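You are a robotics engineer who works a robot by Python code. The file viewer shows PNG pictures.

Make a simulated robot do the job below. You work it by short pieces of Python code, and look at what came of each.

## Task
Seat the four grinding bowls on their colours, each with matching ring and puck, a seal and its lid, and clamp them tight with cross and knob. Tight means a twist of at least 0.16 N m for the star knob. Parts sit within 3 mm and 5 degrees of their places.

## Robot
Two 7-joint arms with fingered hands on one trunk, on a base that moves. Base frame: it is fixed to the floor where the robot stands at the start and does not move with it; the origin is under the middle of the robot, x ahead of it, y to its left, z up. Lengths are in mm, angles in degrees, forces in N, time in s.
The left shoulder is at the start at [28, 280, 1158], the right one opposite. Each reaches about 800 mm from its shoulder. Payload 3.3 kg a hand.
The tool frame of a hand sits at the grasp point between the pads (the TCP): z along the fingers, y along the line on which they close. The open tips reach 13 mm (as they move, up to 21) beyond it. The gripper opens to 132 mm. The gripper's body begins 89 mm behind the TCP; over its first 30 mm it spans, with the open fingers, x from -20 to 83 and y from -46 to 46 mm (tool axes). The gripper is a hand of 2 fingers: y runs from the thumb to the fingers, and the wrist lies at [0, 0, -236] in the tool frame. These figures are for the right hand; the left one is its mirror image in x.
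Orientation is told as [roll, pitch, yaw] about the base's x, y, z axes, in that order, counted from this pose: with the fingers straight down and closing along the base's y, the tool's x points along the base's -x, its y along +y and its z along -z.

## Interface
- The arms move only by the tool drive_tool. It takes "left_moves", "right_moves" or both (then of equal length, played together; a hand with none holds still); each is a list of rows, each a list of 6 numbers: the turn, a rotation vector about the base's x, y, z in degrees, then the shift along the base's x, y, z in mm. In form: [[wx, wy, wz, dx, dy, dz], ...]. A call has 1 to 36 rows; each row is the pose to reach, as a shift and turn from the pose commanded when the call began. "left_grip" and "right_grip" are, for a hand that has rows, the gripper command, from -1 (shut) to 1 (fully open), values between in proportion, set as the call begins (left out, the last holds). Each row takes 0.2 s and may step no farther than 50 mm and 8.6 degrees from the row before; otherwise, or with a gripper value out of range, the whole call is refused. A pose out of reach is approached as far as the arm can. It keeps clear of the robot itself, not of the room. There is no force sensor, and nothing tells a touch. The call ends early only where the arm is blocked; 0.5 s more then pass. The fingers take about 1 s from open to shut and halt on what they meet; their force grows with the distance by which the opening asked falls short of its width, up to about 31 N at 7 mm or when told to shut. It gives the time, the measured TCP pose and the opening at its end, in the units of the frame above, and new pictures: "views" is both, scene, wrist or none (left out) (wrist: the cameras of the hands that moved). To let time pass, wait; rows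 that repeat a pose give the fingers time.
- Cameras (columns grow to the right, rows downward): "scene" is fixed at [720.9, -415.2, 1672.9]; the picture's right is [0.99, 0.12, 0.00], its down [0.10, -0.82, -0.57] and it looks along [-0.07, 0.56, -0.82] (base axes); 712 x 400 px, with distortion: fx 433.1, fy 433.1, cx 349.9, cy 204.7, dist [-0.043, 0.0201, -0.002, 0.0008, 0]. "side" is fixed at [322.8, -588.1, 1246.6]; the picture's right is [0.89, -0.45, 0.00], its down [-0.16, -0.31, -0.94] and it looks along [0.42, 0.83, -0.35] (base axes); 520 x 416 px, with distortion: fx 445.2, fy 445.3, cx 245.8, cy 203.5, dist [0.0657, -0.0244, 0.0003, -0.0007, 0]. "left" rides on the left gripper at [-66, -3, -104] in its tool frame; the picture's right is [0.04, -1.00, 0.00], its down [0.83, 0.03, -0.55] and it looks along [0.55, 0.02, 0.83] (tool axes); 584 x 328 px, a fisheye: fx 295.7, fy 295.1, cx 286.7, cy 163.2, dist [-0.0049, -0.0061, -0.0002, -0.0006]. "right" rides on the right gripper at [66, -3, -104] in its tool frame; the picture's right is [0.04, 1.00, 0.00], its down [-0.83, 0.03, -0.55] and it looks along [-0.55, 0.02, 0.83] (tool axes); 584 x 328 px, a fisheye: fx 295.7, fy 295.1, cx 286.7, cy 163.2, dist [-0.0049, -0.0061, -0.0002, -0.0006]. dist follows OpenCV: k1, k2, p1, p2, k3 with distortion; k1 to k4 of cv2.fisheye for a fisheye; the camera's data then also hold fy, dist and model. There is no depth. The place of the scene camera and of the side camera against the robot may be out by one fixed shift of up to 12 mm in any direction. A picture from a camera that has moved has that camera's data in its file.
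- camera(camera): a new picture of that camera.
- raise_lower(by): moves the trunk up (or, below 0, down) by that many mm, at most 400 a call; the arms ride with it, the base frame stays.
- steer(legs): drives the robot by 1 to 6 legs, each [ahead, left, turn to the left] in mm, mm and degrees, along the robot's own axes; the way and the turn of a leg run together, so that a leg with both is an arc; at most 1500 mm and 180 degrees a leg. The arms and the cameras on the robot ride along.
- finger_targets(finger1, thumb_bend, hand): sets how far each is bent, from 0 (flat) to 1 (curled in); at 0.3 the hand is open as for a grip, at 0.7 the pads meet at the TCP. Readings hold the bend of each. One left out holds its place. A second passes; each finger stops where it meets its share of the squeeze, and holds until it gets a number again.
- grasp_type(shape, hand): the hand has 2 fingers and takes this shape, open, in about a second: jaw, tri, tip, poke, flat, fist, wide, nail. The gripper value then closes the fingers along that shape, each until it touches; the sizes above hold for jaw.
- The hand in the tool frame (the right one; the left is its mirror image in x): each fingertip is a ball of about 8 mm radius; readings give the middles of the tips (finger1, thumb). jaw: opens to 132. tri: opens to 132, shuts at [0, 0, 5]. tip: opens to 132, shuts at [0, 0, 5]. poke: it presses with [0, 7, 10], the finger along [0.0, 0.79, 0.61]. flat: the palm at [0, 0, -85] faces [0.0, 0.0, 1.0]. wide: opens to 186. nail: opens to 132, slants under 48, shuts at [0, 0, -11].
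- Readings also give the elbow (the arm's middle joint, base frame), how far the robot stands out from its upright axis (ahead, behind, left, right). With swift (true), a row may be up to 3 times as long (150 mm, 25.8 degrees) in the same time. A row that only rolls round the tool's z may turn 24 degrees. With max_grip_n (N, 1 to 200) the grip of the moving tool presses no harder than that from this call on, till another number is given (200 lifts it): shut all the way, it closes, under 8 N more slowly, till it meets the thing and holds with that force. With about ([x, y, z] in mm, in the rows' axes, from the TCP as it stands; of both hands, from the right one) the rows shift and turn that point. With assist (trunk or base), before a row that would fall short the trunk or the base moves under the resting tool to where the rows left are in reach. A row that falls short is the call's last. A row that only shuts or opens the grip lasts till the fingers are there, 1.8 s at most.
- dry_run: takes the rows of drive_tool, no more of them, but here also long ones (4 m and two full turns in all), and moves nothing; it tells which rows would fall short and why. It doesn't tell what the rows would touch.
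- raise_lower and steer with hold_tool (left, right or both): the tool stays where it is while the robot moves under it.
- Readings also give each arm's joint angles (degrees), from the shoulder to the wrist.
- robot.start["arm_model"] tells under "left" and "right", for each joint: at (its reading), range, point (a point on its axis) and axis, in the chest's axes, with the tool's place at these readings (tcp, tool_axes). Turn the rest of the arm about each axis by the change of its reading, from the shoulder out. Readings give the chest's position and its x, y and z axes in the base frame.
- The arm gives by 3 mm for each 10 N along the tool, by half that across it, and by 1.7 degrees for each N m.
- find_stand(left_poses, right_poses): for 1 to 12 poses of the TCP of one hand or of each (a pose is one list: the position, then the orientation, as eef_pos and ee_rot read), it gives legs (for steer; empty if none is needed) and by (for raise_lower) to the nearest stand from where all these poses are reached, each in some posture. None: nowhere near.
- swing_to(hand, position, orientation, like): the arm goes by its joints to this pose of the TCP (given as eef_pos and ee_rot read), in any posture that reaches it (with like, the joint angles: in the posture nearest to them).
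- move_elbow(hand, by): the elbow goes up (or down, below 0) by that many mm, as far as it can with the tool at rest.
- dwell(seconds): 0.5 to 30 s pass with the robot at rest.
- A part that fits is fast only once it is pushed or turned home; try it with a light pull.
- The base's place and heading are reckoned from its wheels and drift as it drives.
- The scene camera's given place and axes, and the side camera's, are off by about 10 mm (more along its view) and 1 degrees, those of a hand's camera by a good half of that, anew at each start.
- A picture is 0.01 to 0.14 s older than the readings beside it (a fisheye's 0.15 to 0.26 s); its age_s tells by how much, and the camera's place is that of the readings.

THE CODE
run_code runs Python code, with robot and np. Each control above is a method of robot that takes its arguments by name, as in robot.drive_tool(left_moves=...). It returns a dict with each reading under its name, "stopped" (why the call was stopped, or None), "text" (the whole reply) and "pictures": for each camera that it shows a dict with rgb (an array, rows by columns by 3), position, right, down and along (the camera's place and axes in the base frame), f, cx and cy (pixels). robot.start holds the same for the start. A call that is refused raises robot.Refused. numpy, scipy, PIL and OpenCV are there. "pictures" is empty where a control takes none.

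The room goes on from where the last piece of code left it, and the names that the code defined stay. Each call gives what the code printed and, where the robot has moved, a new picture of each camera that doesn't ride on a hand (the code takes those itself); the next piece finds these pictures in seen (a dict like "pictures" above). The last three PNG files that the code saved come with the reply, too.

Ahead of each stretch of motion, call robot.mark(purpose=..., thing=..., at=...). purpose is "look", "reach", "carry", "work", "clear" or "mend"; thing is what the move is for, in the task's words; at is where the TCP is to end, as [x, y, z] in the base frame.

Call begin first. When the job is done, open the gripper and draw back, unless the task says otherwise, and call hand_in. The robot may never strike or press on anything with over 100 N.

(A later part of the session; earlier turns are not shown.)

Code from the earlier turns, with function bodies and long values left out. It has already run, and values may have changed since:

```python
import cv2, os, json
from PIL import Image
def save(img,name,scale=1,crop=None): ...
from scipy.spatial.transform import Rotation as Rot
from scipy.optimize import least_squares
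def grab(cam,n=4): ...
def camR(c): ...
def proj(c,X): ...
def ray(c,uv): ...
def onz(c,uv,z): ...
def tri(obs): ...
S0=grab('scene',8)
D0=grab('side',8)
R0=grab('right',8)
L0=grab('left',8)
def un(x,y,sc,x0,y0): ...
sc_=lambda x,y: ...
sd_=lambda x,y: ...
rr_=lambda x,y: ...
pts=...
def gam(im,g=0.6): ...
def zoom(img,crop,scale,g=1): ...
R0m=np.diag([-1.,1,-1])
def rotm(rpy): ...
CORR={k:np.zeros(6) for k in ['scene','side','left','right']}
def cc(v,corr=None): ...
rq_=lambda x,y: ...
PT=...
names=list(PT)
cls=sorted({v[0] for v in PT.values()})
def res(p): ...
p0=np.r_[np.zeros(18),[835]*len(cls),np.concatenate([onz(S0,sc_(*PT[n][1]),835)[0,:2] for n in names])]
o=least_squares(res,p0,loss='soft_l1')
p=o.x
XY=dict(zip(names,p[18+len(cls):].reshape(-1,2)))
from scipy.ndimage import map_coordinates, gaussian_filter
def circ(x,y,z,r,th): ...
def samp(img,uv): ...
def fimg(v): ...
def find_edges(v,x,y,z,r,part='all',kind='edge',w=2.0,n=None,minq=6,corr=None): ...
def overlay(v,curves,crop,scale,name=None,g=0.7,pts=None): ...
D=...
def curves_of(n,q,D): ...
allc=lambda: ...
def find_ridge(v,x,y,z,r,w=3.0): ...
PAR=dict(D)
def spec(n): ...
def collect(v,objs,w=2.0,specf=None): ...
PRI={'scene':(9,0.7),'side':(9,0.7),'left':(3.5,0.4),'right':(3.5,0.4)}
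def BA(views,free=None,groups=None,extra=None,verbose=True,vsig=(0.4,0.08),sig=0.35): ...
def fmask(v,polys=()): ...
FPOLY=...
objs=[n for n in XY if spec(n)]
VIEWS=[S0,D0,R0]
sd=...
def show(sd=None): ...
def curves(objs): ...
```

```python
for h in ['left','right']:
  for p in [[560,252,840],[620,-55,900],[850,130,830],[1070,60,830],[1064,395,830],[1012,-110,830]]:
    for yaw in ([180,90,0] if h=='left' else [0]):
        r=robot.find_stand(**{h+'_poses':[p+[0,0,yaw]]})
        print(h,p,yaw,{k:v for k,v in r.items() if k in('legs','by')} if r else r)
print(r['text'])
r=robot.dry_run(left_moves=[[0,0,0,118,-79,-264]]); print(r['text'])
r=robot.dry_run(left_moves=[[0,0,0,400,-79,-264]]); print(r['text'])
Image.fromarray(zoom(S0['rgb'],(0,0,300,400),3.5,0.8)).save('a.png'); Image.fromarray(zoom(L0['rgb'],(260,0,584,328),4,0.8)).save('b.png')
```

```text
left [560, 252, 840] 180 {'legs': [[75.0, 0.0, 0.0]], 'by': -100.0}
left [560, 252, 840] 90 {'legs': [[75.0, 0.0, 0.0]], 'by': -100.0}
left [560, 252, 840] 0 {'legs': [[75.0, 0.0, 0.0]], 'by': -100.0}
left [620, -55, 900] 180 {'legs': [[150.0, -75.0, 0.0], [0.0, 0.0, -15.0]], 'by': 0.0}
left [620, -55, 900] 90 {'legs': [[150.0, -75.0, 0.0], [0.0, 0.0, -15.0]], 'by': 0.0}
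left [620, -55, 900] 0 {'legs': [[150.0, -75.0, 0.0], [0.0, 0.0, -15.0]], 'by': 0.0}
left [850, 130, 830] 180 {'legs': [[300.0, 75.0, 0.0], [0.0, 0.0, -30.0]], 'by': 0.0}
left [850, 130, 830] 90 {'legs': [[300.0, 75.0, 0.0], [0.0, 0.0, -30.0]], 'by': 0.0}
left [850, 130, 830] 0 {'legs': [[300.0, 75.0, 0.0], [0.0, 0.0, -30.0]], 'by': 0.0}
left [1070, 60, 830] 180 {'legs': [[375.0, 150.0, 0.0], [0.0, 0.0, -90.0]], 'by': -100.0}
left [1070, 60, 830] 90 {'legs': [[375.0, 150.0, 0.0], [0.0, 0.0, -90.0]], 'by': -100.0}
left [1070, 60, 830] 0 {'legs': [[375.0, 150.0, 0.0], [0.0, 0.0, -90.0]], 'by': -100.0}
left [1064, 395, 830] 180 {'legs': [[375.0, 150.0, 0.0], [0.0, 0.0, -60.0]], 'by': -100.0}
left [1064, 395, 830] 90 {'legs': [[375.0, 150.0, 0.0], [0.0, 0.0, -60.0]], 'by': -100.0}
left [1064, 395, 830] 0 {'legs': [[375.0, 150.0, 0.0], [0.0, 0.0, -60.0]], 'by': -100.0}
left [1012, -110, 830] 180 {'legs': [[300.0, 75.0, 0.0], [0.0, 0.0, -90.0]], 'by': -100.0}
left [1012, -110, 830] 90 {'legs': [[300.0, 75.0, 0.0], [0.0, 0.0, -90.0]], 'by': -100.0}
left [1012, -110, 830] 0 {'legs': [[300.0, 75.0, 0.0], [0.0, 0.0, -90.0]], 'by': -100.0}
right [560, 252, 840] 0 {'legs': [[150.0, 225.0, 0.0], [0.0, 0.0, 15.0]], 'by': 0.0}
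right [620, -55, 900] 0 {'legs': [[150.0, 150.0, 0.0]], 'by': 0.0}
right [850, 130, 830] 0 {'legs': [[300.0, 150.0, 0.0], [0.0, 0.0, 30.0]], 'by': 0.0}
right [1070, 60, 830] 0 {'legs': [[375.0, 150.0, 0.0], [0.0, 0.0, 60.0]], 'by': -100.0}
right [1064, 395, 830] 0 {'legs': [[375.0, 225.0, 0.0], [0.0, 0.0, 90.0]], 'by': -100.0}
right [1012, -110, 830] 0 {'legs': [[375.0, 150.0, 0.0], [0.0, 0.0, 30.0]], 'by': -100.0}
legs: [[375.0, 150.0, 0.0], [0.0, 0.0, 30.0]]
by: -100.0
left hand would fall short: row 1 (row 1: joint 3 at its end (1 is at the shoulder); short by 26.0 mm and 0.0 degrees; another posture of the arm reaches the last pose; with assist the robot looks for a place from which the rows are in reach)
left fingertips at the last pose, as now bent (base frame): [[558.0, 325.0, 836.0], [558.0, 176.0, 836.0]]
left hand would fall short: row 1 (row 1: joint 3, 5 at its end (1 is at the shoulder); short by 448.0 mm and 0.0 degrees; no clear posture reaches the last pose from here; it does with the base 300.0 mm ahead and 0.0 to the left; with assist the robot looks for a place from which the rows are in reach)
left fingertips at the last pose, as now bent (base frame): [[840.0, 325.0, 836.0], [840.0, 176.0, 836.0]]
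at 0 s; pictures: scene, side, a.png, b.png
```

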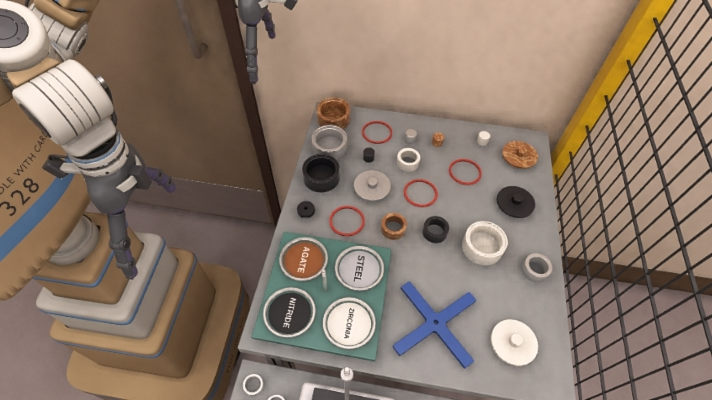

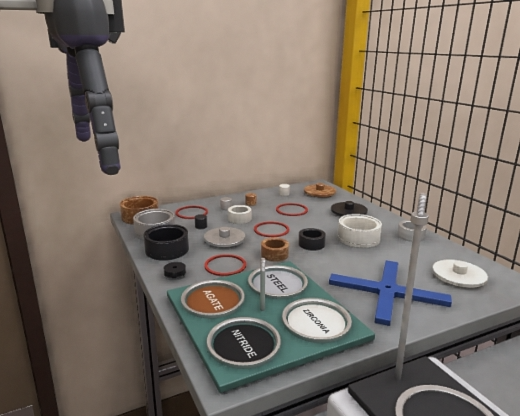

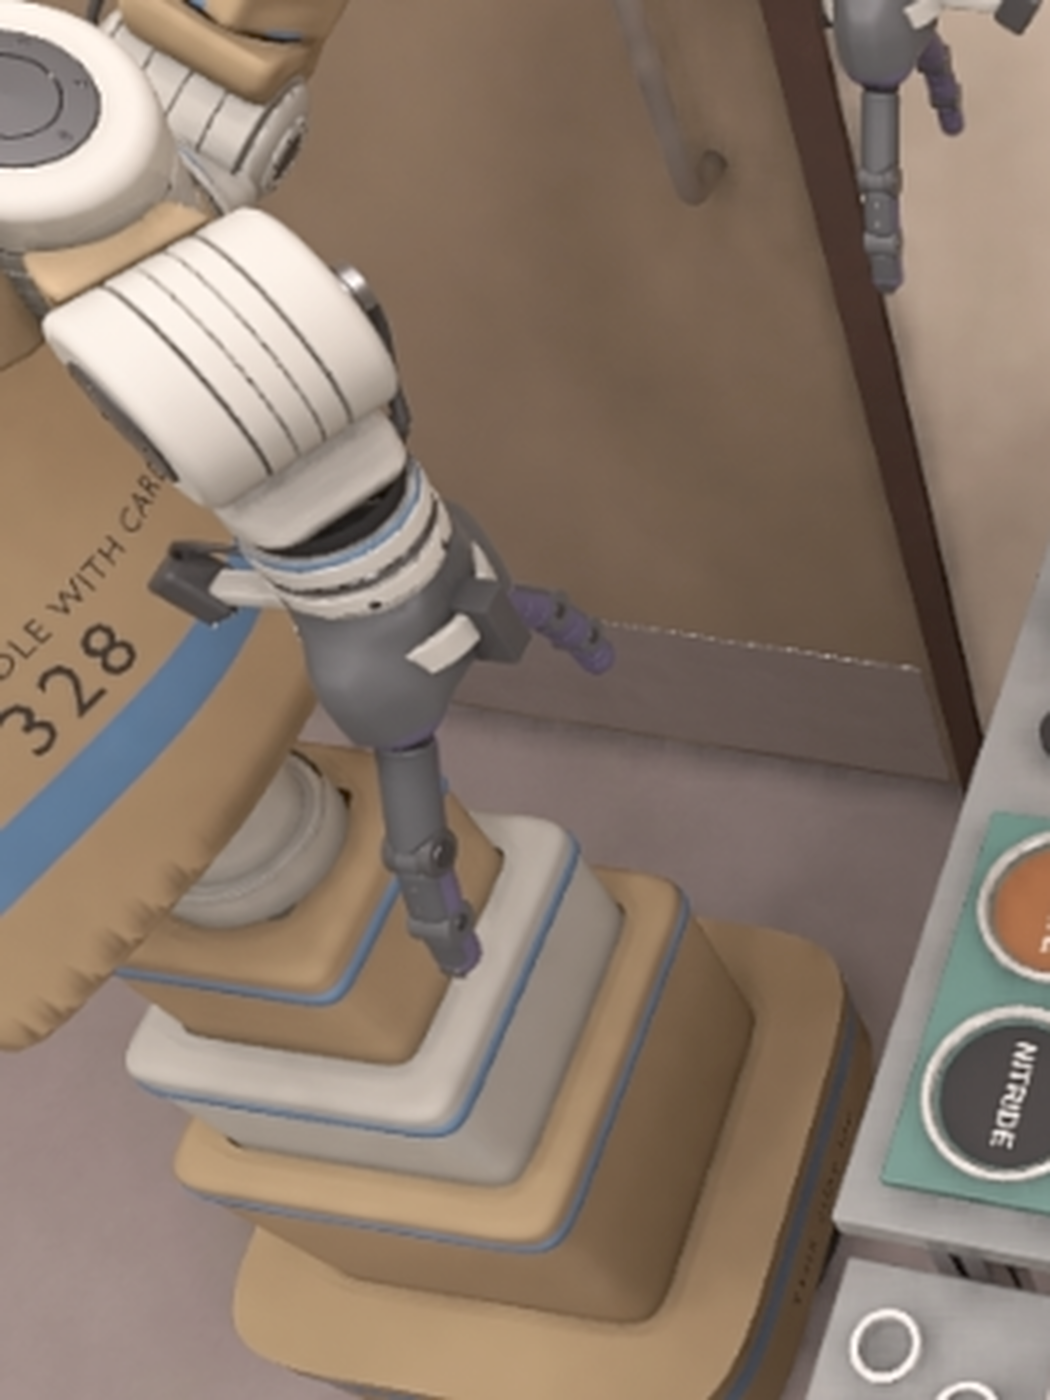

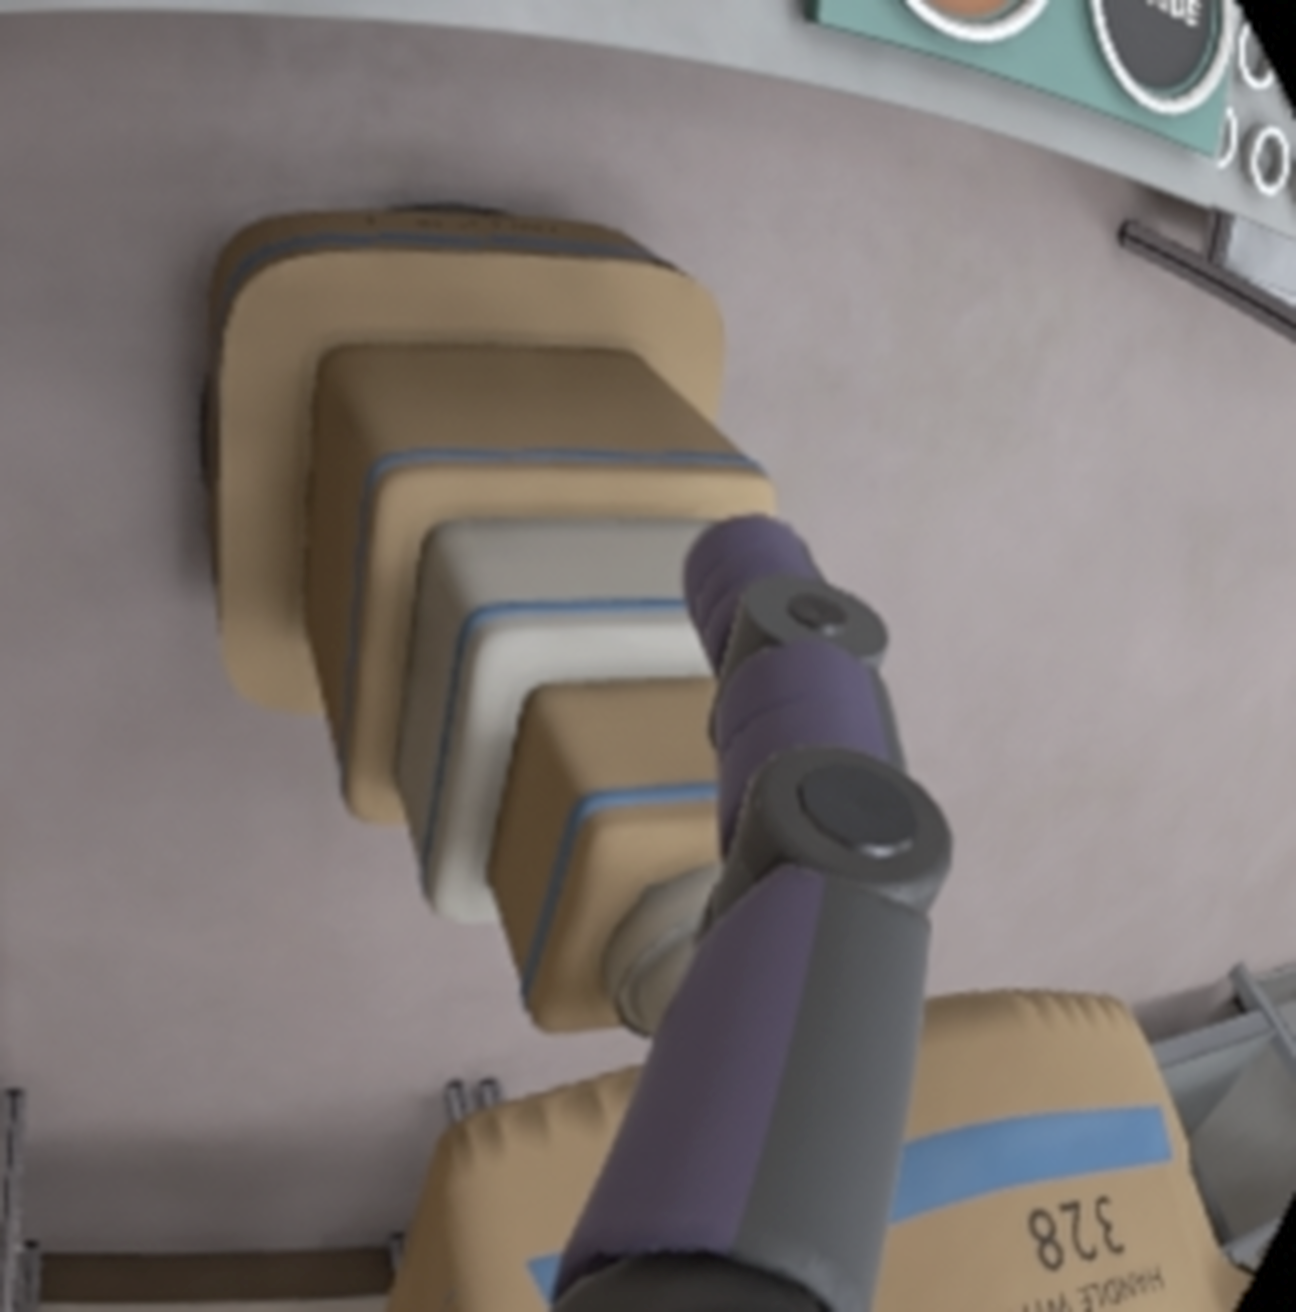

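```python
s35=lambda x,y: un(x,y,3.5,0,0); l4=lambda x,y: un(x,y,4,260,0)
cS,cD,cR,cL=cc(S0),cc(D0),cc(R0),cc(L0)
def mirror(c):
    c=dict(c); c['position']=np.array(c['position'])*[1,-1,1]; c['R']=c['R']@np.diag([1,-1,1]); return c
cSm=mirror(cS)
print('top tier',tri([(cSm,s35(335,1000)),(cL,l4(582,803))]))
print('grey',tri([(cSm,s35(455,1130)),(cL,l4(472,615)),(cS,s35(575,845))]))
print('low',tri([(cSm,s35(550,1245)),(cL,l4(378,465)),(cS,s35(690,900))]))
print('low bottom',tri([(cSm,s35(648,1320)),(cL,l4(322,355)),(cS,s35(752,1020))]))
print('base',tri([(cL,l4(245,280)),(cS,s35(828,950))]))
print('chest bottom corner',tri([(cSm,s35(20,1050)),(cL,l4(445,1135)),(mirror(cL),l4(1125,1000))]), tri([(cL,l4(445,1135)),(mirror(cL),l4(1125,1000))]))
# table corners
for nm,uv in dict(fl=(345,90),bl=(1272,208),fr=(36,1075)).items(): print(nm,onz(cS,sc_(*uv),808).round(0))
print('leg feet (right cam)',[onz(cR,rr_(*q),0).round(0) for q in [(548,733),(518,730),(848,775),(185,673),(233,738)]])
print('leg foot (left cam)',onz(cL,l4(1128,232),0).round(0))
print('wall foot',onz(cS,s35(955,785),0).round(0),onz(cS,s35(470,712),0).round(0), onz(cL,un(480,100,2,0,0),0).round(0),onz(cL,un(490,400,2,0,0),0).round(0))
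print('rod top',tri([(cS,sc_(468,1160)),(cD,sd_(1131,122))]), 'rod base',tri([(cR,rr_(403,1072)),(cD,sd_(1046,768))]))
print('door handle', tri([(cS,s35(697,195)),(cL,un(335,490,2,0,0))]))
print('fence', onz(cS,un(1300,570,2,0,0),0), tri([(cS,un(1113,352,2,0,0)),(cD,sd_(870,93))]))
AM=robot.start['arm_model']
def fk(h,q,full=False):
    m=AM[h]; R=np.eye(3); t=np.zeros(3); P=[];A=[]
    for i in range(7):
        a=np.array(m['axis'][i]); a=a/np.linalg.norm(a); p=np.array(m['point'][i])
        P.append(R@p+t); A.append(R@a)
        Ri=Rot.from_rotvec(a*np.radians(q[i]-m['at'][i])).as_matrix(); t=t+R@(p-Ri@p); R=R@Ri
    T=np.array(m['tool_axes']).T; pos=R@np.array(m['tcp'])+t
    return (pos,R@T,np.array(P),np.array(A)) if full else (pos,R@T)
st=robot.start; Cp=np.array(st['chest position']); CA=np.array(st['chest axes']).T
for h in['left','right']:
    p,R=fk(h,st[h+'_joint angles']); print(h,(Cp+CA@p).round(1),(CA@R).round(3), (Cp+CA@np.array(AM[h]['point'][3])).round(1))
    print(fk(h,np.zeros(7),True)[2].round(0),fk(h,np.zeros(7),True)[3].round(2),fk(h,np.zeros(7))[0].round(0))
```

```text
top tier (array([ 69.93294945,  77.30959958, 723.88843163]), [array([ 1.6, -0.9]), array([-1.3,  1. ])])
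grey (array([120.54565991, 119.50095689, 602.69126402]), [array([ 0.9, -0.4]), array([-0.7,  1.9]), array([1. , 0.5])])
low (array([156.83582747, 155.21271576, 455.16718326]), [array([ 2.8, -0.9]), array([-1.3,  1.4]), array([-0.7, -0.3])])
low bottom (array([147.82086478, 151.95555767, 189.38001164]), [array([ 1.5, -1. ]), array([-1. ,  0.8]), array([-0.2, -0.1])])
base (array([227.97571586, 222.60090947, 232.50318471]), [array([0.3, 2.1]), array([2. , 0.3])])
chest bottom corner (array([ 75.43924739, 206.6092887 , 940.22380959]), [array([5.1, 0.6]), array([-1.8,  2.1]), array([-0.6,  1.9])]) (array([ 81.57111655, 204.52413647, 939.92948609]), [array([-0. , -0.1]), array([0. , 0.1])])
fl [[496. 524. 808.]]
bl [[1154.  500.  808.]]
fr [[ 471. -195.  808.]]
leg feet (right cam) [array([[ 525., -167.,    0.]]), array([[ 520., -229.,    0.]]), array([[554., 504.,   0.]]), array([[  322., -1015.,     0.]]), array([[ 500., -894.,    0.]])]
leg foot (left cam) [[  326. -1032.     0.]]
wall foot [[238. 579.   0.]] [[-442.  599.    0.]] [[273. 530.   0.]] [[-522.  599.    0.]]
rod top (array([ 698.44433609, -269.73623421, 1074.83989877]), [array([-0.1, -0.1]), array([0.2, 0.1])]) rod base (array([ 701.30580862, -269.50212623,  825.75089509]), [array([ 0. , -0.9]), array([ 0.8, -1.1])])
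door handle (array([176.19363481, 529.33113237, 928.95806428]), [array([0.7, 1.2]), array([-0.9,  1.9])])
fence [[1887.8119176   499.98933947    0.        ]] (array([1139.23075081,  339.3668373 ,  827.50844133]), [array([-3.8, -4.5]), array([5. , 1.8])])
left [ 437.4  330.  1107.3] [[-1.     0.     0.002]
 [ 0.     1.    -0.   ]
 [-0.002 -0.    -1.   ]] [ 219.5  345.8 1369.5]
[[  16.  213.    1.]
 [  16.  279.    1.]
 [  16.  279.  -86.]
 [  45.  279. -290.]
 [  18.  280. -488.]
 [  18.  280. -559.]
 [  18.  280. -614.]] [[ 0. -1. -0.]
 [ 1. -0.  0.]
 [-0. -0.  1.]
 [-0. -1. -0.]
 [ 1. -0.  0.]
 [-0. -1. -0.]
 [-0. -0.  1.]] [  19.  280. -795.]
right [ 387.4 -118.3 1132.6] [[-1.    -0.001  0.002]
 [-0.001  1.    -0.001]
 [-0.002 -0.001 -1.   ]] [ 206.3 -241.2 1386.9]
[[  16. -215.    1.]
 [  16. -281.    0.]
 [  16. -281.  -87.]
 [  45. -281. -291.]
 [  17. -281. -489.]
 [  18. -281. -559.]
 [  18. -281. -615.]] [[ 0. -1. -0.]
 [-1.  0. -0.]
 [ 0.  0. -1.]
 [ 0. -1. -0.]
 [-1. -0. -0.]
 [ 0. -1. -0.]
 [ 0.  0. -1.]] [  19. -280. -796.]
at 0 s; pictures: none, as the robot has not moved
```

```python
_,_,P0,A0=fk('left',np.zeros(7),True); tcp0,T0=fk('left',np.zeros(7))
LIM=np.array(AM['left']['range'])
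def rmat(a,q):
    K=np.array([[0,-a[2],a[1]],[a[2],0,-a[0]],[-a[1],a[0],0]]); q=np.radians(np.asarray(q))[...,None,None]
    return np.eye(3)+np.sin(q)*K+(1-np.cos(q))*(K@K)
def fkv(Q):
    Q=np.atleast_2d(Q); N=len(Q); R=np.tile(np.eye(3),(N,1,1)); t=np.zeros((N,3)); Ps=[];As=[]
    for i in range(Q.shape[1]):
        Ps.append(R@P0[i]+t); As.append(R@A0[i]); Ri=rmat(A0[i],Q[:,i]); t=t+(R@(P0[i]-Ri@P0[i])[...,None])[...,0]; R=R@Ri
    return R,t,np.stack(Ps,1),np.stack(As,1)
rng=np.random.default_rng(0); N=1500000
Q=rng.uniform(LIM[:4,0]+3,LIM[:4,1]-3,(N,4)); R4,_,_,_=fkv(Q)
d=np.einsum('nji,j->ni',R4,CA.T@np.array([0,0,-1.]))
q6=np.degrees(np.arcsin(np.clip(d[:,0],-1,1))); q5=np.degrees(np.arctan2(d[:,1],-d[:,2]))
q6b=np.where(q6>0,180-q6,-180-q6); q5b=(q5+360)%360-180
QQ=np.vstack([np.c_[Q,q5,q6],np.c_[Q,q5b,q6b]]); QQ=QQ[(np.abs(QQ[:,4])<81)&(np.abs(QQ[:,5])<112)]
R6,t6,Ps,_=fkv(QQ); tc=(R6@tcp0+t6)@CA.T+Cp; print(np.abs((R6@T0[:,2])@CA.T-[0,0,-1]).max(),len(QQ))
Pw=Ps@CA.T+Cp
def chest_clear(p):
    return np.linalg.norm(np.maximum(np.abs(p-[0,0,1100])-[130,220,220],0),axis=1)
good=(chest_clear(Pw[:,3])>55)&(chest_clear(Pw[:,4])>65)&(chest_clear(Pw[:,5])>65)&(chest_clear(tc+[0,0,100])>90)
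import matplotlib; matplotlib.use('Agg'); import matplotlib.pyplot as plt
fig,ax=plt.subplots(2,4,figsize=(20,10))
for j,dz in enumerate([-80,0,100,200]):
    for i,z in enumerate([830,930]):
        m=good&(np.abs(tc[:,2]+dz-z)<10)&(Pw[:,3,2]+dz>950)
        s=ax[i,j].scatter(tc[m,0]-28,tc[m,1]-280,c=QQ[m,0],s=3,cmap='jet',vmin=-66,vmax=170); ax[i,j].set_title(f'trunk {dz} z {z}'); ax[i,j].set_xlim(-600,600); ax[i,j].set_ylim(-600,600); ax[i,j].grid(); ax[i,j].set_aspect(1)
plt.tight_layout(); plt.savefig('a.png',dpi=80)
```

```text
0.010659054895529164 652464
Traceback (most recent call last):
  File "code9", line 23, in <module>
    import matplotlib; matplotlib.use('Agg'); import matplotlib.pyplot as plt
    ^^^^^^^^^^^^^^^^^
ModuleNotFoundError: No module named 'matplotlib'
at 0 s; pictures: none, as the robot has not moved
```

```python
tiles=[]
for z in [830,930]:
    row=[]
    for dz in [-80,0,100,200]:
        m=good&(np.abs(tc[:,2]+dz-z)<12)&(Pw[:,3,2]+dz>950)
        im=np.full((400,400,3),255,np.uint8)
        col=cv2.applyColorMap(np.clip((QQ[m,0]+66)/236*255,0,255).astype(np.uint8)[:,None],cv2.COLORMAP_JET)[:,0,::-1]
        for p_,c_ in zip(tc[m],col): cv2.circle(im,(int(200+(p_[0]-28)/3),int(200-(p_[1]-280)/3)),1,tuple(int(a) for a in c_),-1)
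        for r_ in range(100,601,100): cv2.circle(im,(200,200),int(r_/3),(120,120,120),1)
        cv2.line(im,(0,200),(400,200),(120,120,120));cv2.line(im,(200,0),(200,400),(120,120,120))
        cv2.putText(im,f'trunk {dz} z {z}',(5,15),0,.5,(0,0,0)); row.append(im)
    tiles.append(np.hstack(row))
Image.fromarray(np.vstack(tiles)).save('a.png')
```

```text
at 0 s; pictures: a.png
```

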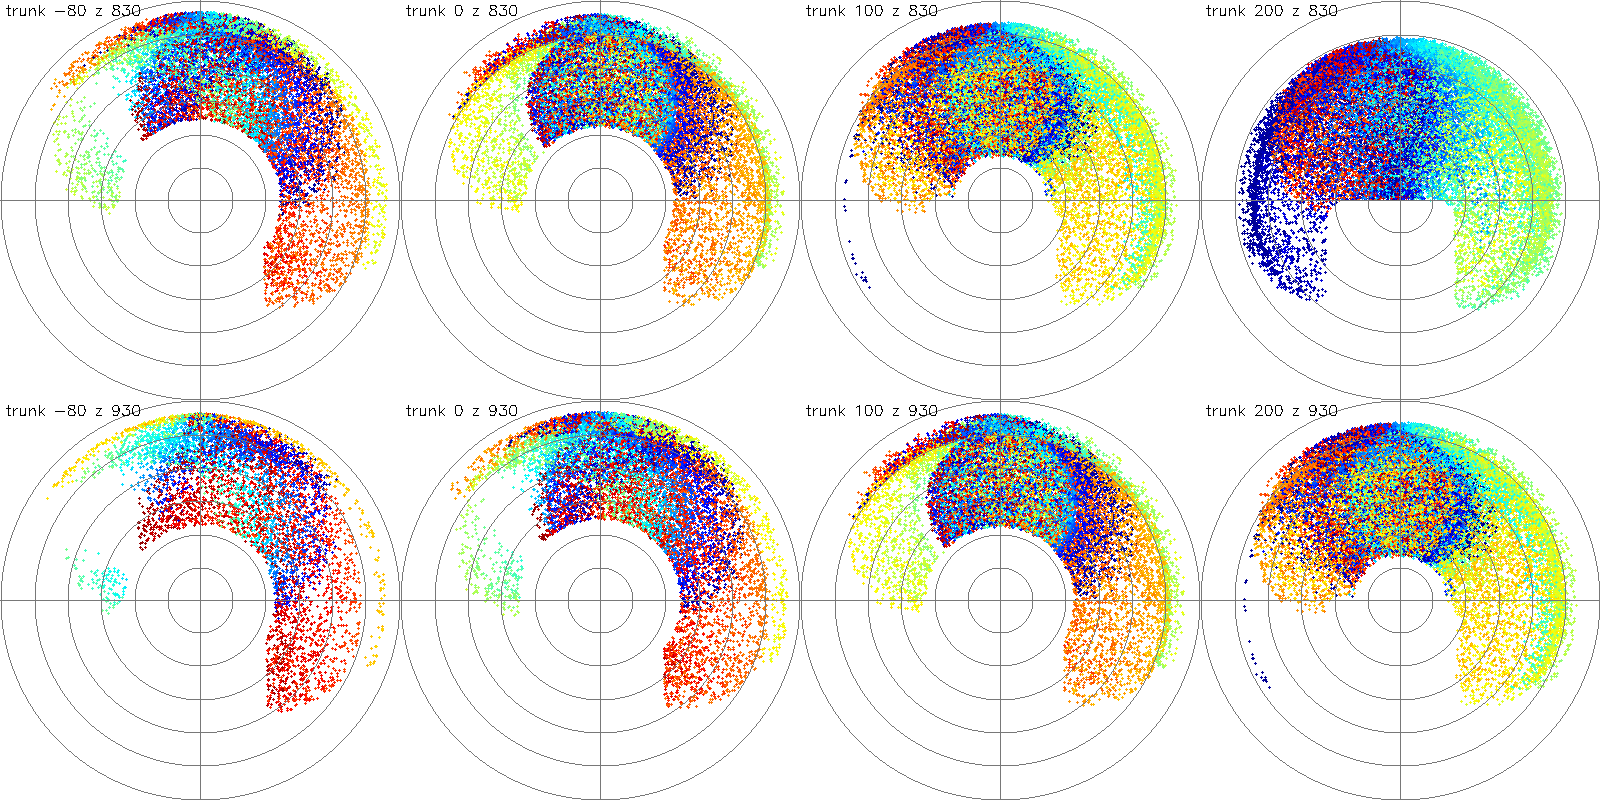

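```python
def Rz(a): return Rot.from_euler('z',a,degrees=True).as_matrix()
def pose_now(h='left',s=None):
    s=s or ST; return np.array(s[h+'_eef_pos'],float),rotm(s[h+'_ee_rot'])
ST=robot.start
def row_of(p0,R0_,p,R): return list(Rot.from_matrix(R@R0_.T).as_rotvec(degrees=True))+list(np.array(p)-p0)
def dry_virtual(stand,dz,wps):
    # wps: list of (pos,R) in world; stand=(bx,by,heading)
    p0,R0_=pose_now(); Rb=Rz(stand[2]).T
    rows=[row_of(p0,R0_,Rb@(np.array(p,float)-[stand[0],stand[1],dz]),Rb@R) for p,R in wps]
    return robot.dry_run(left_moves=rows)
r=dry_virtual((0,0,0),0,[([450,300,950],rotm([0,0,0])),([480,280,830],rotm([0,0,0]))]); print(r)
for dz in [0,60,120]:
  print('trunk',dz)
  for az in [-45,-20,0,30,60,90,115]:
    out=[]
    for rad in [170,210,250,300,400,480,520,545]:
        wps=[([28+400*np.cos(np.radians(a)),280+400*np.sin(np.radians(a)),930],rotm([0,0,0])) for a in np.linspace(0,az,4)]
        e=np.array([np.cos(np.radians(az)),np.sin(np.radians(az)),0])*rad+[28,280,0]
        wps+=[(e+[0,0,900],rotm([0,0,0])),(e+[0,0,830],rotm([0,0,0]))]
        t=dry_virtual((0,0,0),dz,wps)['text']
        out.append('ok' if 'would fall short' not in t else t.split('short: ')[1][:32])
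    print(az,out)
```

```text
{'stopped': None, 'text': 'every row is in reach\nleft fingertips at the last pose, as now bent (base frame): [[479.0, 353.0, 826.0], [479.0, 204.0, 826.0]]', 'every row is in reach': '', 'left fingertips at the last pose, as now bent (base frame)': [[479.0, 353.0, 826.0], [479.0, 204.0, 826.0]], 'pictures': {}}
trunk 0
-45 ['row 5, 6 (row 5: joint 4 at its ', 'row 5, 6 (row 5: joint 4 at its ', 'ok', 'ok', 'ok', 'row 5, 6 (row 5: the arm would m', 'row 5, 6 (row 5: the arm would m', 'row 5, 6 (row 5: the arm would m']
-20 ['row 5, 6 (row 5: joint 4 at its ', 'row 5, 6 (row 5: joint 4 at its ', 'ok', 'ok', 'ok', 'ok', 'ok', 'row 5, 6 (row 5: joint 3 at its ']
0 ['row 5, 6 (row 5: joint 4 at its ', 'row 5, 6 (row 5: joint 4 at its ', 'ok', 'ok', 'ok', 'ok', 'ok', 'row 5, 6 (row 5: joint 3 at its ']
30 ['row 5, 6 (row 5: joint 3, 4 at i', 'row 5, 6 (row 5: joint 3, 4 at i', 'ok', 'ok', 'ok', 'ok', 'row 5, 6 (row 5: joint 3, 7 at i', 'row 5, 6 (row 5: joint 3, 7 at i']
60 ['row 4, 5, 6 (row 4: joint 3, 5 a', 'row 4, 5, 6 (row 4: joint 3, 5 a', 'row 4, 5, 6 (row 4: joint 3, 5 a', 'row 4, 5, 6 (row 4: joint 3, 5 a', 'row 4, 5, 6 (row 4: joint 3, 5 a', 'row 4, 5, 6 (row 4: joint 3, 5 a', 'row 4, 5, 6 (row 4: joint 3, 5 a', 'row 4, 5, 6 (row 4: joint 3, 5 a']
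90 ['row 3, 4, 5, 6 (row 3: joint 3, ', 'row 3, 4, 5, 6 (row 3: joint 3, ', 'row 3, 4, 5, 6 (row 3: joint 3, ', 'row 3, 4, 5, 6 (row 3: joint 3, ', 'row 3, 4, 5, 6 (row 3: joint 3, ', 'row 3, 4, 5, 6 (row 3: joint 3, ', 'row 3, 4, 5, 6 (row 3: joint 3, ', 'row 3, 4, 5, 6 (row 3: joint 3, ']
115 ['row 3, 4, 5, 6 (row 3: joint 3, ', 'row 3, 4, 5, 6 (row 3: joint 3, ', 'row 3, 4, 5, 6 (row 3: joint 3, ', 'row 3, 4, 5, 6 (row 3: joint 3, ', 'row 3, 4, 5, 6 (row 3: joint 3, ', 'row 3, 4, 5, 6 (row 3: joint 3, ', 'row 3, 4, 5, 6 (row 3: joint 3, ', 'row 3, 4, 5, 6 (row 3: joint 3, ']
trunk 60
-45 ['row 5, 6 (row 5: joint 4 at its ', 'row 5 (row 5: joint 4 at its end', 'ok', 'ok', 'ok', 'row 5, 6 (row 5: the arm would m', 'row 5, 6 (row 5: the arm would m', 'row 5, 6 (row 5: the arm would m']
-20 ['row 5, 6 (row 5: joint 3, 4 at i', 'row 5 (row 5: joint 4 at its end', 'ok', 'ok', 'ok', 'ok', 'row 6 (row 6: the arm would meet', 'row 5, 6 (row 5: joint 3 at its ']
0 ['row 5, 6 (row 5: joint 3, 4 at i', 'row 5 (row 5: joint 4 at its end', 'ok', 'ok', 'ok', 'ok', 'row 6 (row 6: joint 3 at its end', 'row 5, 6 (row 5: joint 3 at its ']
30 ['row 5, 6 (row 5: joint 3, 4 at i', 'row 5 (row 5: joint 3, 4 at its ', 'ok', 'ok', 'ok', 'ok', 'ok', 'row 5, 6 (row 5: joint 3, 7 at i']
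60 ['row 4, 5, 6 (row 4: joint 3, 5, ', 'row 4, 5, 6 (row 4: joint 3, 5, ', 'row 4, 5, 6 (row 4: joint 3, 5, ', 'row 4, 5, 6 (row 4: joint 3, 5, ', 'row 4, 5, 6 (row 4: joint 3, 5, ', 'row 4, 5, 6 (row 4: joint 3, 5, ', 'row 4, 5, 6 (row 4: joint 3, 5, ', 'row 4, 5, 6 (row 4: joint 3, 5, ']
90 ['row 3, 4, 5, 6 (row 3: joint 3, ', 'row 3, 4, 5, 6 (row 3: joint 3, ', 'row 3, 4, 5, 6 (row 3: joint 3, ', 'row 3, 4, 5, 6 (row 3: joint 3, ', 'row 3, 4, 5, 6 (row 3: joint 3, ', 'row 3, 4, 5, 6 (row 3: joint 3, ', 'row 3, 4, 5, 6 (row 3: joint 3, ', 'row 3, 4, 5, 6 (row 3: joint 3, ']
115 ['row 3, 4, 5, 6 (row 3: joint 3, ', 'row 3, 4, 5, 6 (row 3: joint 3, ', 'row 3, 4, 5, 6 (row 3: joint 3, ', 'row 3, 4, 5, 6 (row 3: joint 3, ', 'row 3, 4, 5, 6 (row 3: joint 3, ', 'row 3, 4, 5, 6 (row 3: joint 3, ', 'row 3, 4, 5, 6 (row 3: joint 3, ', 'row 3, 4, 5, 6 (row 3: joint 3, ']
trunk 120
-45 ['row 5, 6 (row 5: joint 4 at its ', 'ok', 'ok', 'ok', 'ok', 'row 5, 6 (row 5: the arm would m', 'row 5, 6 (row 5: the arm would m', 'row 5, 6 (row 5: the arm would m']
-20 ['row 5 (row 5: joint 4 at its end', 'ok', 'ok', 'ok', 'ok', 'ok', 'row 5, 6 (row 5: joint 3 at its ', 'row 5, 6 (row 5: joint 3 at its ']
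0 ['row 5 (row 5: joint 4 at its end', 'ok', 'ok', 'ok', 'ok', 'ok', 'row 5, 6 (row 5: joint 3 at its ', 'row 5, 6 (row 5: joint 3 at its ']
30 ['row 5 (row 5: joint 3, 4 at its ', 'ok', 'ok', 'ok', 'ok', 'ok', 'row 6 (row 6: joint 3 at its end', 'row 5, 6 (row 5: joint 3 at its ']
60 ['row 4, 5 (row 4: joint 3, 7 at i', 'row 4, 5 (row 4: joint 3, 7 at i', 'row 4, 5 (row 4: joint 3, 7 at i', 'row 4, 5 (row 4: joint 3, 7 at i', 'row 4, 5, 6 (row 4: joint 3, 7 a', 'row 4, 5, 6 (row 4: joint 3, 7 a', 'row 4, 5, 6 (row 4: joint 3, 7 a', 'row 4, 5, 6 (row 4: joint 3, 7 a']
90 ['row 3, 4, 5, 6 (row 3: joint 3, ', 'row 3, 4, 5, 6 (row 3: joint 3, ', 'row 3, 4, 5 (row 3: joint 3, 7 a', 'row 3, 4, 5, 6 (row 3: joint 3, ', 'row 3, 4, 5, 6 (row 3: joint 3, ', 'row 3, 4, 5, 6 (row 3: joint 3, ', 'row 3, 4, 5, 6 (row 3: joint 3, ', 'row 3, 4, 5, 6 (row 3: joint 3, ']
115 ['row 3, 4, 5, 6 (row 3: joint 3, ', 'row 3, 4, 5, 6 (row 3: joint 3, ', 'row 3, 4, 5, 6 (row 3: joint 3, ', 'row 3, 4, 5, 6 (row 3: joint 3, ', 'row 3, 4 (row 3: joint 3, 7 at i', 'row 3, 4, 5 (row 3: joint 3, 7 a', 'row 3, 4, 5, 6 (row 3: joint 3, ', 'row 3, 4, 5, 6 (row 3: joint 3, ']
at 0 s; pictures: scene, side
```

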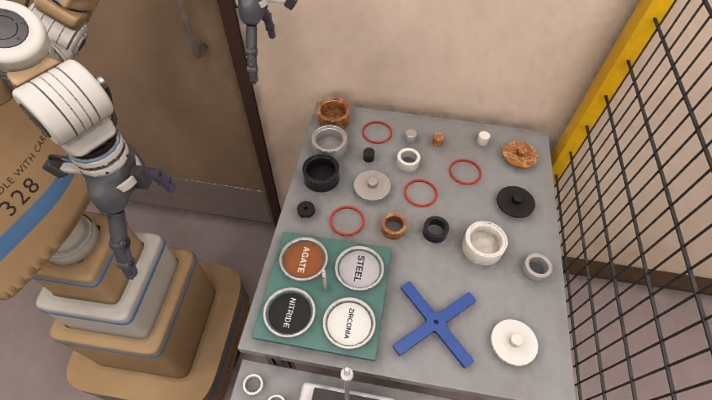

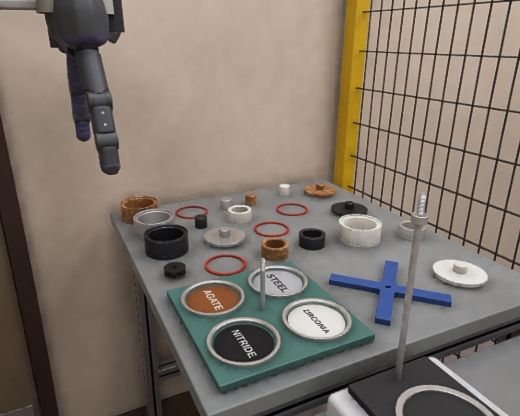

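```python
print(T0.round(2))
def fk1(q):
    R,t,Ps,As=fkv(np.array(q)[None]); return R[0]@tcp0+t[0],R[0]@T0,Ps[0],As[0]
def ik(p,R,q0,w=0.002,qpref=None):
    # p,R in robot frame with trunk at start height
    pc=CA.T@(np.array(p)-Cp); Rc=CA.T@R; qp=np.array(q0 if qpref is None else qpref,float)
    def f(q):
        a,b,_,_=fk1(q); return np.r_[a-pc,Rot.from_matrix(b@Rc.T).as_rotvec(degrees=True)*3,w*(q-qp)]
    o=least_squares(f,np.clip(q0,LIM[:,0]+.1,LIM[:,1]-.1),bounds=(LIM[:,0],LIM[:,1])); return o.x,np.linalg.norm(o.fun[:6])
qnat=np.array([20,20,0,80,0,-90,0.])
print((CA@fk1([0,0,0,90,0,-90,0])[1]).round(2))
for dz in [160]:
  for az in [-30,0,45,90,120]:
    for rad in [120,200,350,490]:
        o=[]
        for z in [820,920]:
            e=np.array([np.cos(np.radians(az)),np.sin(np.radians(az)),0])*rad+[28,280,z-dz]
            q,err=ik(e,rotm([0,0,az*0.7]),qnat); o.append((q.round().astype(int).tolist(),round(err,1)))
        print(dz,az,rad,o)
for dz in [160]:
  for az in [-30,0,45,90,120]:
    out=[]
    for rad in [120,170,210,300,400,480,500]:
        wps=[([28+350*np.cos(np.radians(a)),280+350*np.sin(np.radians(a)),900],rotm([0,0,a-60])) for a in np.linspace(0,az,4)]
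        e=np.array([np.cos(np.radians(az)),np.sin(np.radians(az)),0])*rad+[28,280,0]
        wps+=[(e+[0,0,900],rotm([0,0,az-60])),(e+[0,0,825],rotm([0,0,az-60]))]
        t=dry_virtual((0,0,0),dz,wps)['text']
        out.append('ok' if 'would fall short' not in t else t.split('short: ')[1][:42])
    print(az,out)
```

```text
[[ 0.  1.  0.]
 [ 1.  0.  0.]
 [ 0.  0. -1.]]
[[ 0.    1.   -0.04]
 [ 1.    0.   -0.  ]
 [-0.   -0.04 -1.  ]]
160 -30 120 [([-26, 24, -35, 130, 16, -94, 95], np.float64(0.0)), ([-27, 10, -22, 144, -6, -115, 98], np.float64(23.4))]
160 -30 200 [([-10, 16, -41, 120, 22, -101, 91], np.float64(0.0)), ([50, 31, -118, 142, 84, -115, 103], np.float64(15.5))]
160 -30 350 [([15, -3, -43, 87, 38, -101, 74], np.float64(0.0)), ([12, -6, -29, 107, 0, -115, 99], np.float64(16.2))]
160 -30 490 [([46, -23, -20, 29, 7, -77, 92], np.float64(0.0)), ([45, -22, -31, 52, 37, -101, 70], np.float64(0.0))]
160 0 120 [([-32, 12, -15, 130, 26, -94, 83], np.float64(0.0)), ([-28, -6, 5, 144, -7, -115, 89], np.float64(23.4))]
160 0 200 [([-15, 11, -16, 119, 31, -102, 78], np.float64(0.0)), ([30, 50, -87, 142, 84, -115, 95], np.float64(15.5))]
160 0 350 [([15, 4, -14, 86, 41, -101, 63], np.float64(0.0)), ([14, 0, 0, 107, 0, -115, 90], np.float64(16.2))]
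160 0 490 [([52, -3, 4, 25, 18, -74, 72], np.float64(0.0)), ([49, -1, -10, 53, 36, -101, 62], np.float64(0.0))]
160 45 120 [([-33, -9, 16, 130, 36, -94, 67], np.float64(0.0)), ([-19, -23, 44, 144, -3, -115, 76], np.float64(23.5))]
160 45 200 [([-19, 0, 22, 119, 40, -102, 62], np.float64(0.0)), ([-28, 49, -16, 142, 84, -115, 81], np.float64(15.4))]
160 45 350 [([9, 13, 29, 86, 45, -101, 47], np.float64(0.0)), ([11, 8, 44, 107, 0, -115, 77], np.float64(16.3))]
160 45 490 [([44, 30, 35, 26, 17, -75, 61], np.float64(0.0)), ([39, 30, 25, 53, 36, -101, 48], np.float64(0.0))]
160 90 120 [([-27, -23, 43, 129, 57, -95, 48], np.float64(0.0)), ([-25, -23, 57, 144, 29, -115, 67], np.float64(23.8))]
160 90 200 [([-16, -13, 60, 118, 49, -103, 45], np.float64(0.0)), ([-51, 17, 24, 142, 84, -115, 68], np.float64(15.3))]
160 90 350 [([-3, 14, 75, 86, 45, -101, 33], np.float64(0.0)), ([2, 12, 90, 108, 0, -115, 63], np.float64(16.4))]
160 90 490 [([6, 49, 90, 27, 15, -76, 48], np.float64(0.0)), ([3, 47, 79, 53, 37, -101, 34], np.float64(0.0))]
160 120 120 [([-31, -23, 46, 128, 84, -99, 40], np.float64(4.4)), ([-39, -23, 51, 144, 62, -115, 62], np.float64(24.4))]
160 120 200 [([-12, -19, 84, 118, 58, -104, 32], np.float64(0.0)), ([-53, -7, 42, 142, 84, -115, 59], np.float64(15.2))]
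160 120 350 [([-9, 10, 105, 86, 45, -101, 24], np.float64(0.0)), ([-4, 10, 121, 108, 0, -115, 54], np.float64(16.4))]
160 120 490 [([-25, 41, 131, 29, 10, -77, 45], np.float64(0.0)), ([-25, 39, 120, 55, 32, -102, 29], np.float64(0.0))]
-30 ['row 5, 6 (row 5: the arm would meet the ro', 'ok', 'ok', 'ok', 'row 6 (row 6: joint 3, 7 at its end (1 is ', 'row 5, 6 (row 5: joint 3, 7 at its end (1 ', 'row 5, 6 (row 5: joint 3, 7 at its end (1 ']
0 ['row 5 (row 5: joint 4 at its end (1 is at ', 'ok', 'ok', 'ok', 'row 6 (row 6: joint 3, 7 at its end (1 is ', 'row 5, 6 (row 5: joint 3, 7 at its end (1 ', 'row 5, 6 (row 5: joint 3, 7 at its end (1 ']
45 ['row 4, 5 (row 4: joint 3, 7 at its end (1 ', 'row 4 (row 4: joint 3, 7 at its end (1 is ', 'row 4 (row 4: joint 3, 7 at its end (1 is ', 'row 4 (row 4: joint 3, 7 at its end (1 is ', 'row 4, 5, 6 (row 4: joint 3, 7 at its end ', 'row 4, 5, 6 (row 4: joint 3, 7 at its end ', 'row 4, 5, 6 (row 4: joint 3, 7 at its end ']
90 ['row 3, 4, 5 (row 3: joint 3, 7 at its end ', 'row 3, 4 (row 3: joint 3, 7 at its end (1 ', 'row 3, 4 (row 3: joint 3, 7 at its end (1 ', 'row 3, 4 (row 3: joint 3, 7 at its end (1 ', 'row 3, 4 (row 3: joint 3, 7 at its end (1 ', 'row 3, 4 (row 3: joint 3, 7 at its end (1 ', 'row 3, 4 (row 3: joint 3, 7 at its end (1 ']
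120 ['row 3, 5, 6 (row 3: joint 3, 7 at its end ', 'row 3, 6 (row 3: joint 3, 7 at its end (1 ', 'row 3, 6 (row 3: joint 3, 7 at its end (1 ', 'row 3 (row 3: joint 3, 7 at its end (1 is ', 'row 3, 6 (row 3: joint 3, 7 at its end (1 ', 'row 3, 5, 6 (row 3: joint 3, 7 at its end ', 'row 3, 5, 6 (row 3: joint 3, 7 at its end ']
at 0 s; pictures: scene, side
```

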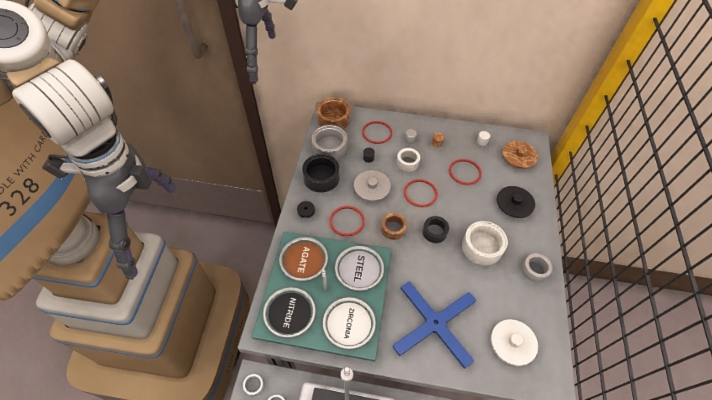

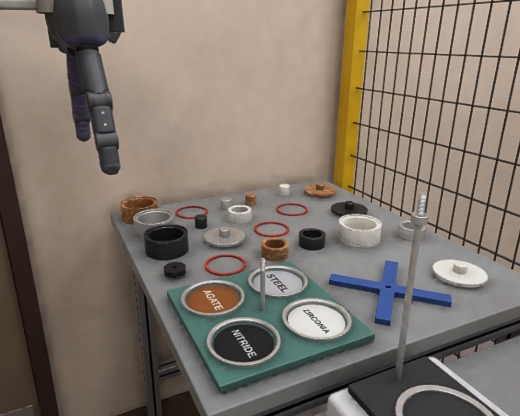

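```python
import re
def short(t):
    if 'would fall short' not in t: return 'ok'
    m=re.search(r'short: (row [\d, ]+)\(row \d+: ([^;(]*).*?short by ([\d.]+) mm and ([\d.]+)',t)
    return (m.group(1)+m.group(2).replace('at its end','').replace('joint ','j').replace('the arm would meet the robot','self')+m.group(3)+'/'+m.group(4)) if m else t[:150]
for dz in [0,60,120,180]:
  print('trunk',dz)
  for az in [-45,-20,0,30,60,90,115]:
    out=[]
    for rad in [170,210,250,400,480,510,535]:
        wps=[([28+370*np.cos(np.radians(a)),280+370*np.sin(np.radians(a)),920],rotm([0,0,a+90])) for a in np.linspace(0,az,4)]
        e=np.array([np.cos(np.radians(az)),np.sin(np.radians(az)),0])*rad+[28,280,0]
        wps+=[(e+[0,0,900],rotm([0,0,az+90])),(e+[0,0,825],rotm([0,0,az+90]))]
        out.append(short(dry_virtual((0,0,0),dz,wps)['text']))
    print(az,out)
```

```text
trunk 0
-45 ['row 5, 6 j4  61.0/0.0', 'row 5, 6 j4  19.0/0.0', 'ok', 'ok', "row 5, 6 self's body63.0/0.0", "row 5, 6 self's body95.0/0.0", "row 5, 6 self's body122.0/0.0"]
-20 ['row 5, 6 j4  62.0/0.0', 'row 5, 6 j3, 4  17.0/1.0', 'ok', 'ok', 'ok', 'ok', 'row 5, 6 j3  13.0/0.0']
0 ['row 5, 6 j3, 4  61.0/0.0', 'row 5, 6 j3, 4  21.0/0.0', 'ok', 'ok', 'ok', 'ok', 'row 5, 6 j3  17.0/0.0']
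30 ['row 5, 6 j3, 4  64.0/0.0', 'row 5, 6 j3, 4  24.0/0.0', 'ok', 'ok', 'ok', 'ok', 'row 5, 6 j3  24.0/0.0']
60 ['row 3, 4, 5, 6 j3, 5  7.0/1.0', 'row 3, 4, 5, 6 j3, 5  7.0/1.0', 'row 3, 4, 5, 6 j3, 5  7.0/1.0', 'row 3, 4, 5, 6 j3, 5  7.0/1.0', 'row 3, 4, 5, 6 j3, 5  7.0/1.0', 'row 3, 4, 5, 6 j3, 5  7.0/1.0', 'row 3, 4, 5, 6 j3, 5  7.0/1.0']
90 ['row 3, 4, 5, 6 j3, 5  139.0/22.0', 'row 3, 4, 5, 6 j3, 5  139.0/22.0', 'row 3, 4, 5, 6 j3, 5  139.0/22.0', 'row 3, 4, 5, 6 j3, 5  139.0/22.0', 'row 3, 4, 5, 6 j3, 5  139.0/22.0', 'row 3, 4, 5, 6 j3, 5  139.0/22.0', 'row 3, 4, 5, 6 j3, 5  139.0/22.0']
115 ['row 3, 4, 5, 6 j3, 5  240.0/38.0', 'row 3, 4, 5, 6 j3, 5  240.0/38.0', 'row 3, 4, 5, 6 j3, 5  240.0/38.0', 'row 3, 4, 5, 6 j3, 5  240.0/38.0', 'row 3, 4, 5, 6 j3, 5  240.0/38.0', 'row 3, 4, 5, 6 j3, 5  240.0/38.0', 'row 3, 4, 5, 6 j3, 5  240.0/38.0']
trunk 60
-45 ['row 5, 6 j4  49.0/0.0', 'row 5 j4  8.0/0.0', 'ok', 'ok', "row 5, 6 self's body63.0/0.0", "row 5, 6 self's body95.0/0.0", "row 5, 6 self's body115.0/0.0"]
-20 ['row 5, 6 j4  49.0/0.0', 'row 5 j4  9.0/0.0', 'ok', 'ok', 'ok', 'ok', 'row 5, 6 j3  13.0/0.0']
0 ['row 5, 6 j3, 4  49.0/0.0', 'row 5 j4  10.0/0.0', 'ok', 'ok', 'ok', 'ok', 'row 5, 6 j3  13.0/0.0']
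30 ['row 5, 6 j3, 4  51.0/0.0', 'row 5 j3, 4  10.0/0.0', 'ok', 'ok', 'ok', 'ok', 'row 5, 6 j3  17.0/0.0']
60 ['row 4, 5, 6 j3, 5  90.0/14.0', 'row 4, 5, 6 j3, 5  90.0/14.0', 'row 4, 5, 6 j3, 5  90.0/14.0', 'row 4, 5, 6 j3, 5  90.0/14.0', 'row 4, 5 j3, 5  90.0/14.0', 'row 4, 5 j3, 5  90.0/14.0', 'row 4, 5, 6 j3, 5  90.0/14.0']
90 ['row 3, 4, 5, 6 j3, 5  96.0/16.0', 'row 3, 4, 5, 6 j3, 5  96.0/16.0', 'row 3, 4, 5, 6 j3, 5  96.0/16.0', 'row 3, 4, 5, 6 j3, 5  96.0/16.0', 'row 3, 4, 5, 6 j3, 5  96.0/16.0', 'row 3, 4, 5, 6 j3, 5  96.0/16.0', 'row 3, 4, 5, 6 j3, 5  96.0/16.0']
115 ['row 3, 4, 5, 6 j3, 5  200.0/32.0', 'row 3, 4, 5, 6 j3, 5  200.0/32.0', 'row 3, 4, 5, 6 j3, 5  200.0/32.0', 'row 3, 4, 5, 6 j3, 5  200.0/32.0', 'row 3, 4, 5, 6 j3, 5  200.0/32.0', 'row 3, 4, 5, 6 j3, 5  200.0/32.0', 'row 3, 4, 5, 6 j3, 5  200.0/32.0']
trunk 120
-45 ['row 5, 6 j4  16.0/0.0', 'ok', 'ok', 'ok', "row 5, 6 self's body71.0/0.0", "row 5, 6 self's body95.0/0.0", "row 5, 6 self's body126.0/0.0"]
-20 ['row 5 j3, 4  12.0/0.0', 'ok', 'ok', 'ok', 'ok', "row 6 self's body52.0/0.0", 'row 5, 6 j3  21.0/0.0']
0 ['row 5 j4  16.0/0.0', 'ok', 'ok', 'ok', 'ok', 'row 6 j3  38.0/0.0', 'row 5, 6 j3  19.0/0.0']
30 ['row 5 j4  19.0/0.0', 'ok', 'ok', 'ok', 'ok', 'row 6 j3  10.0/0.0', 'row 5, 6 j3  17.0/0.0']
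60 ['row 5 j4  20.0/0.0', 'ok', 'ok', 'ok', 'ok', 'ok', 'row 5, 6 j3  10.0/0.0']
90 ['row 5 j4  17.0/0.0', 'ok', 'ok', 'ok', 'ok', 'ok', 'row 6 the arm is stretched62.0/0.0']
115 ['row 4, 5, 6 j1, 7  112.0/148.0', 'row 4, 5, 6 j1, 7  112.0/148.0', 'row 4, 5, 6 j1, 7  112.0/148.0', 'row 4, 5, 6 j1, 7  112.0/148.0', 'row 4, 5, 6 j1, 7  112.0/148.0', 'row 4, 5, 6 j1, 7  112.0/148.0', 'row 4, 5, 6 j1, 7  112.0/148.0']
trunk 180
-45 ['ok', 'ok', 'ok', "row 6 self's body74.0/0.0", "row 5, 6 self's body75.0/0.0", "row 5, 6 self's body106.0/0.0", "row 5, 6 self's body131.0/0.0"]
-20 ['ok', 'ok', 'ok', 'ok', "row 6 self's body28.0/0.0", 'row 5, 6 j3  10.0/0.0', "row 5, 6 self's body38.0/0.0"]
0 ['ok', 'ok', 'ok', 'ok', 'row 6 j3  13.0/0.0', 'row 5, 6 j3  5.0/0.0', 'row 5, 6 j3  31.0/0.0']
30 ['ok', 'ok', 'ok', 'ok', 'ok', 'row 6 j3  74.0/0.0', 'row 5, 6 j3  27.0/0.0']
60 ['ok', 'ok', 'ok', 'ok', 'ok', 'row 6 j3  29.0/0.0', 'row 5, 6 j3, 4  9.0/0.0']
90 ['row 6 j2, 3  11.0/0.0', 'ok', 'ok', 'ok', 'ok', 'row 5, 6 j3  6.0/0.0', 'row 5, 6 j3  26.0/0.0']
115 ['row 4, 5, 6 j1, 7  112.0/148.0', 'row 4, 5, 6 j1, 7  112.0/148.0', 'row 4, 5, 6 j1, 7  112.0/148.0', 'row 4, 5, 6 j1, 7  112.0/148.0', 'row 4, 5, 6 j1, 7  112.0/148.0', 'row 4, 5, 6 j1, 7  112.0/148.0', 'row 4, 5, 6 j1, 7  112.0/148.0']
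at 0 s; pictures: scene, side
```

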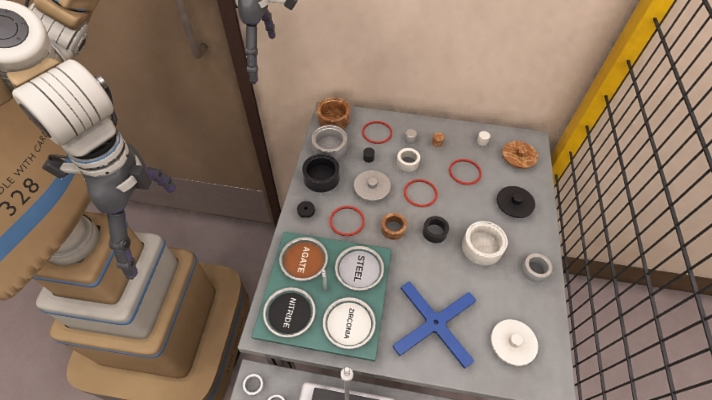

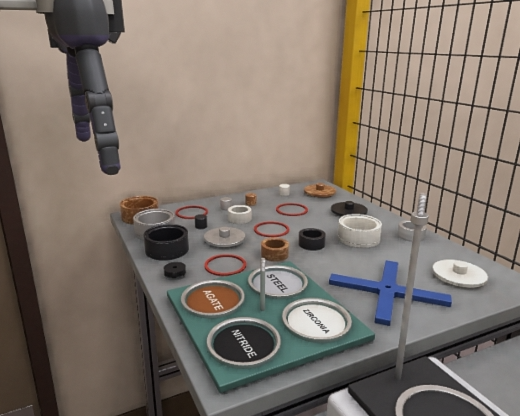

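```python
print('skirting foot',onz(cR,rr_(888,665),0).round(0),onz(cR,rr_(856,845),0).round(0))
print('left cam skirting',[onz(cL,un(x,y,2,0,0),0).round(0) for x,y in[(472,15),(474,90),(500,430),(515,540)]])
pR,RR=pose_now('right'); pL,RL=pose_now('left')
def hand_wire(p,R,mir=1):
    segs=[[[0,0,0],[0,0,-236]],[[66*mir,-3,-104],[0,0,-104]],[[-100*mir,0,-104],[0,0,-104]],[[-100*mir,0,-160],[100*mir,0,-160]],[[0,74,5],[0,-75,5]],[[0,46,-89],[0,-46,-89]]]
    return [np.array(s)@R.T+p for s in segs]
a=overlay(S0,hand_wire(pR,RR),(0,40,220,300),5); b=overlay(D0,hand_wire(pR,RR),(0,0,200,200),6.5)
Image.fromarray(np.hstack([a,b])).save('a.png')
overlay(S0,hand_wire(pL,RL,-1),(200,0,340,100),8,'b.png')
```

```text
skirting foot [[282. 560.   0.]] [[720. 563.   0.]]
left cam skirting [array([[454., 530.,   0.]]), array([[296., 540.,   0.]]), array([[-635.,  586.,    0.]]), array([[-1168.,   603.,     0.]])]
at 0 s; pictures: b.png
```

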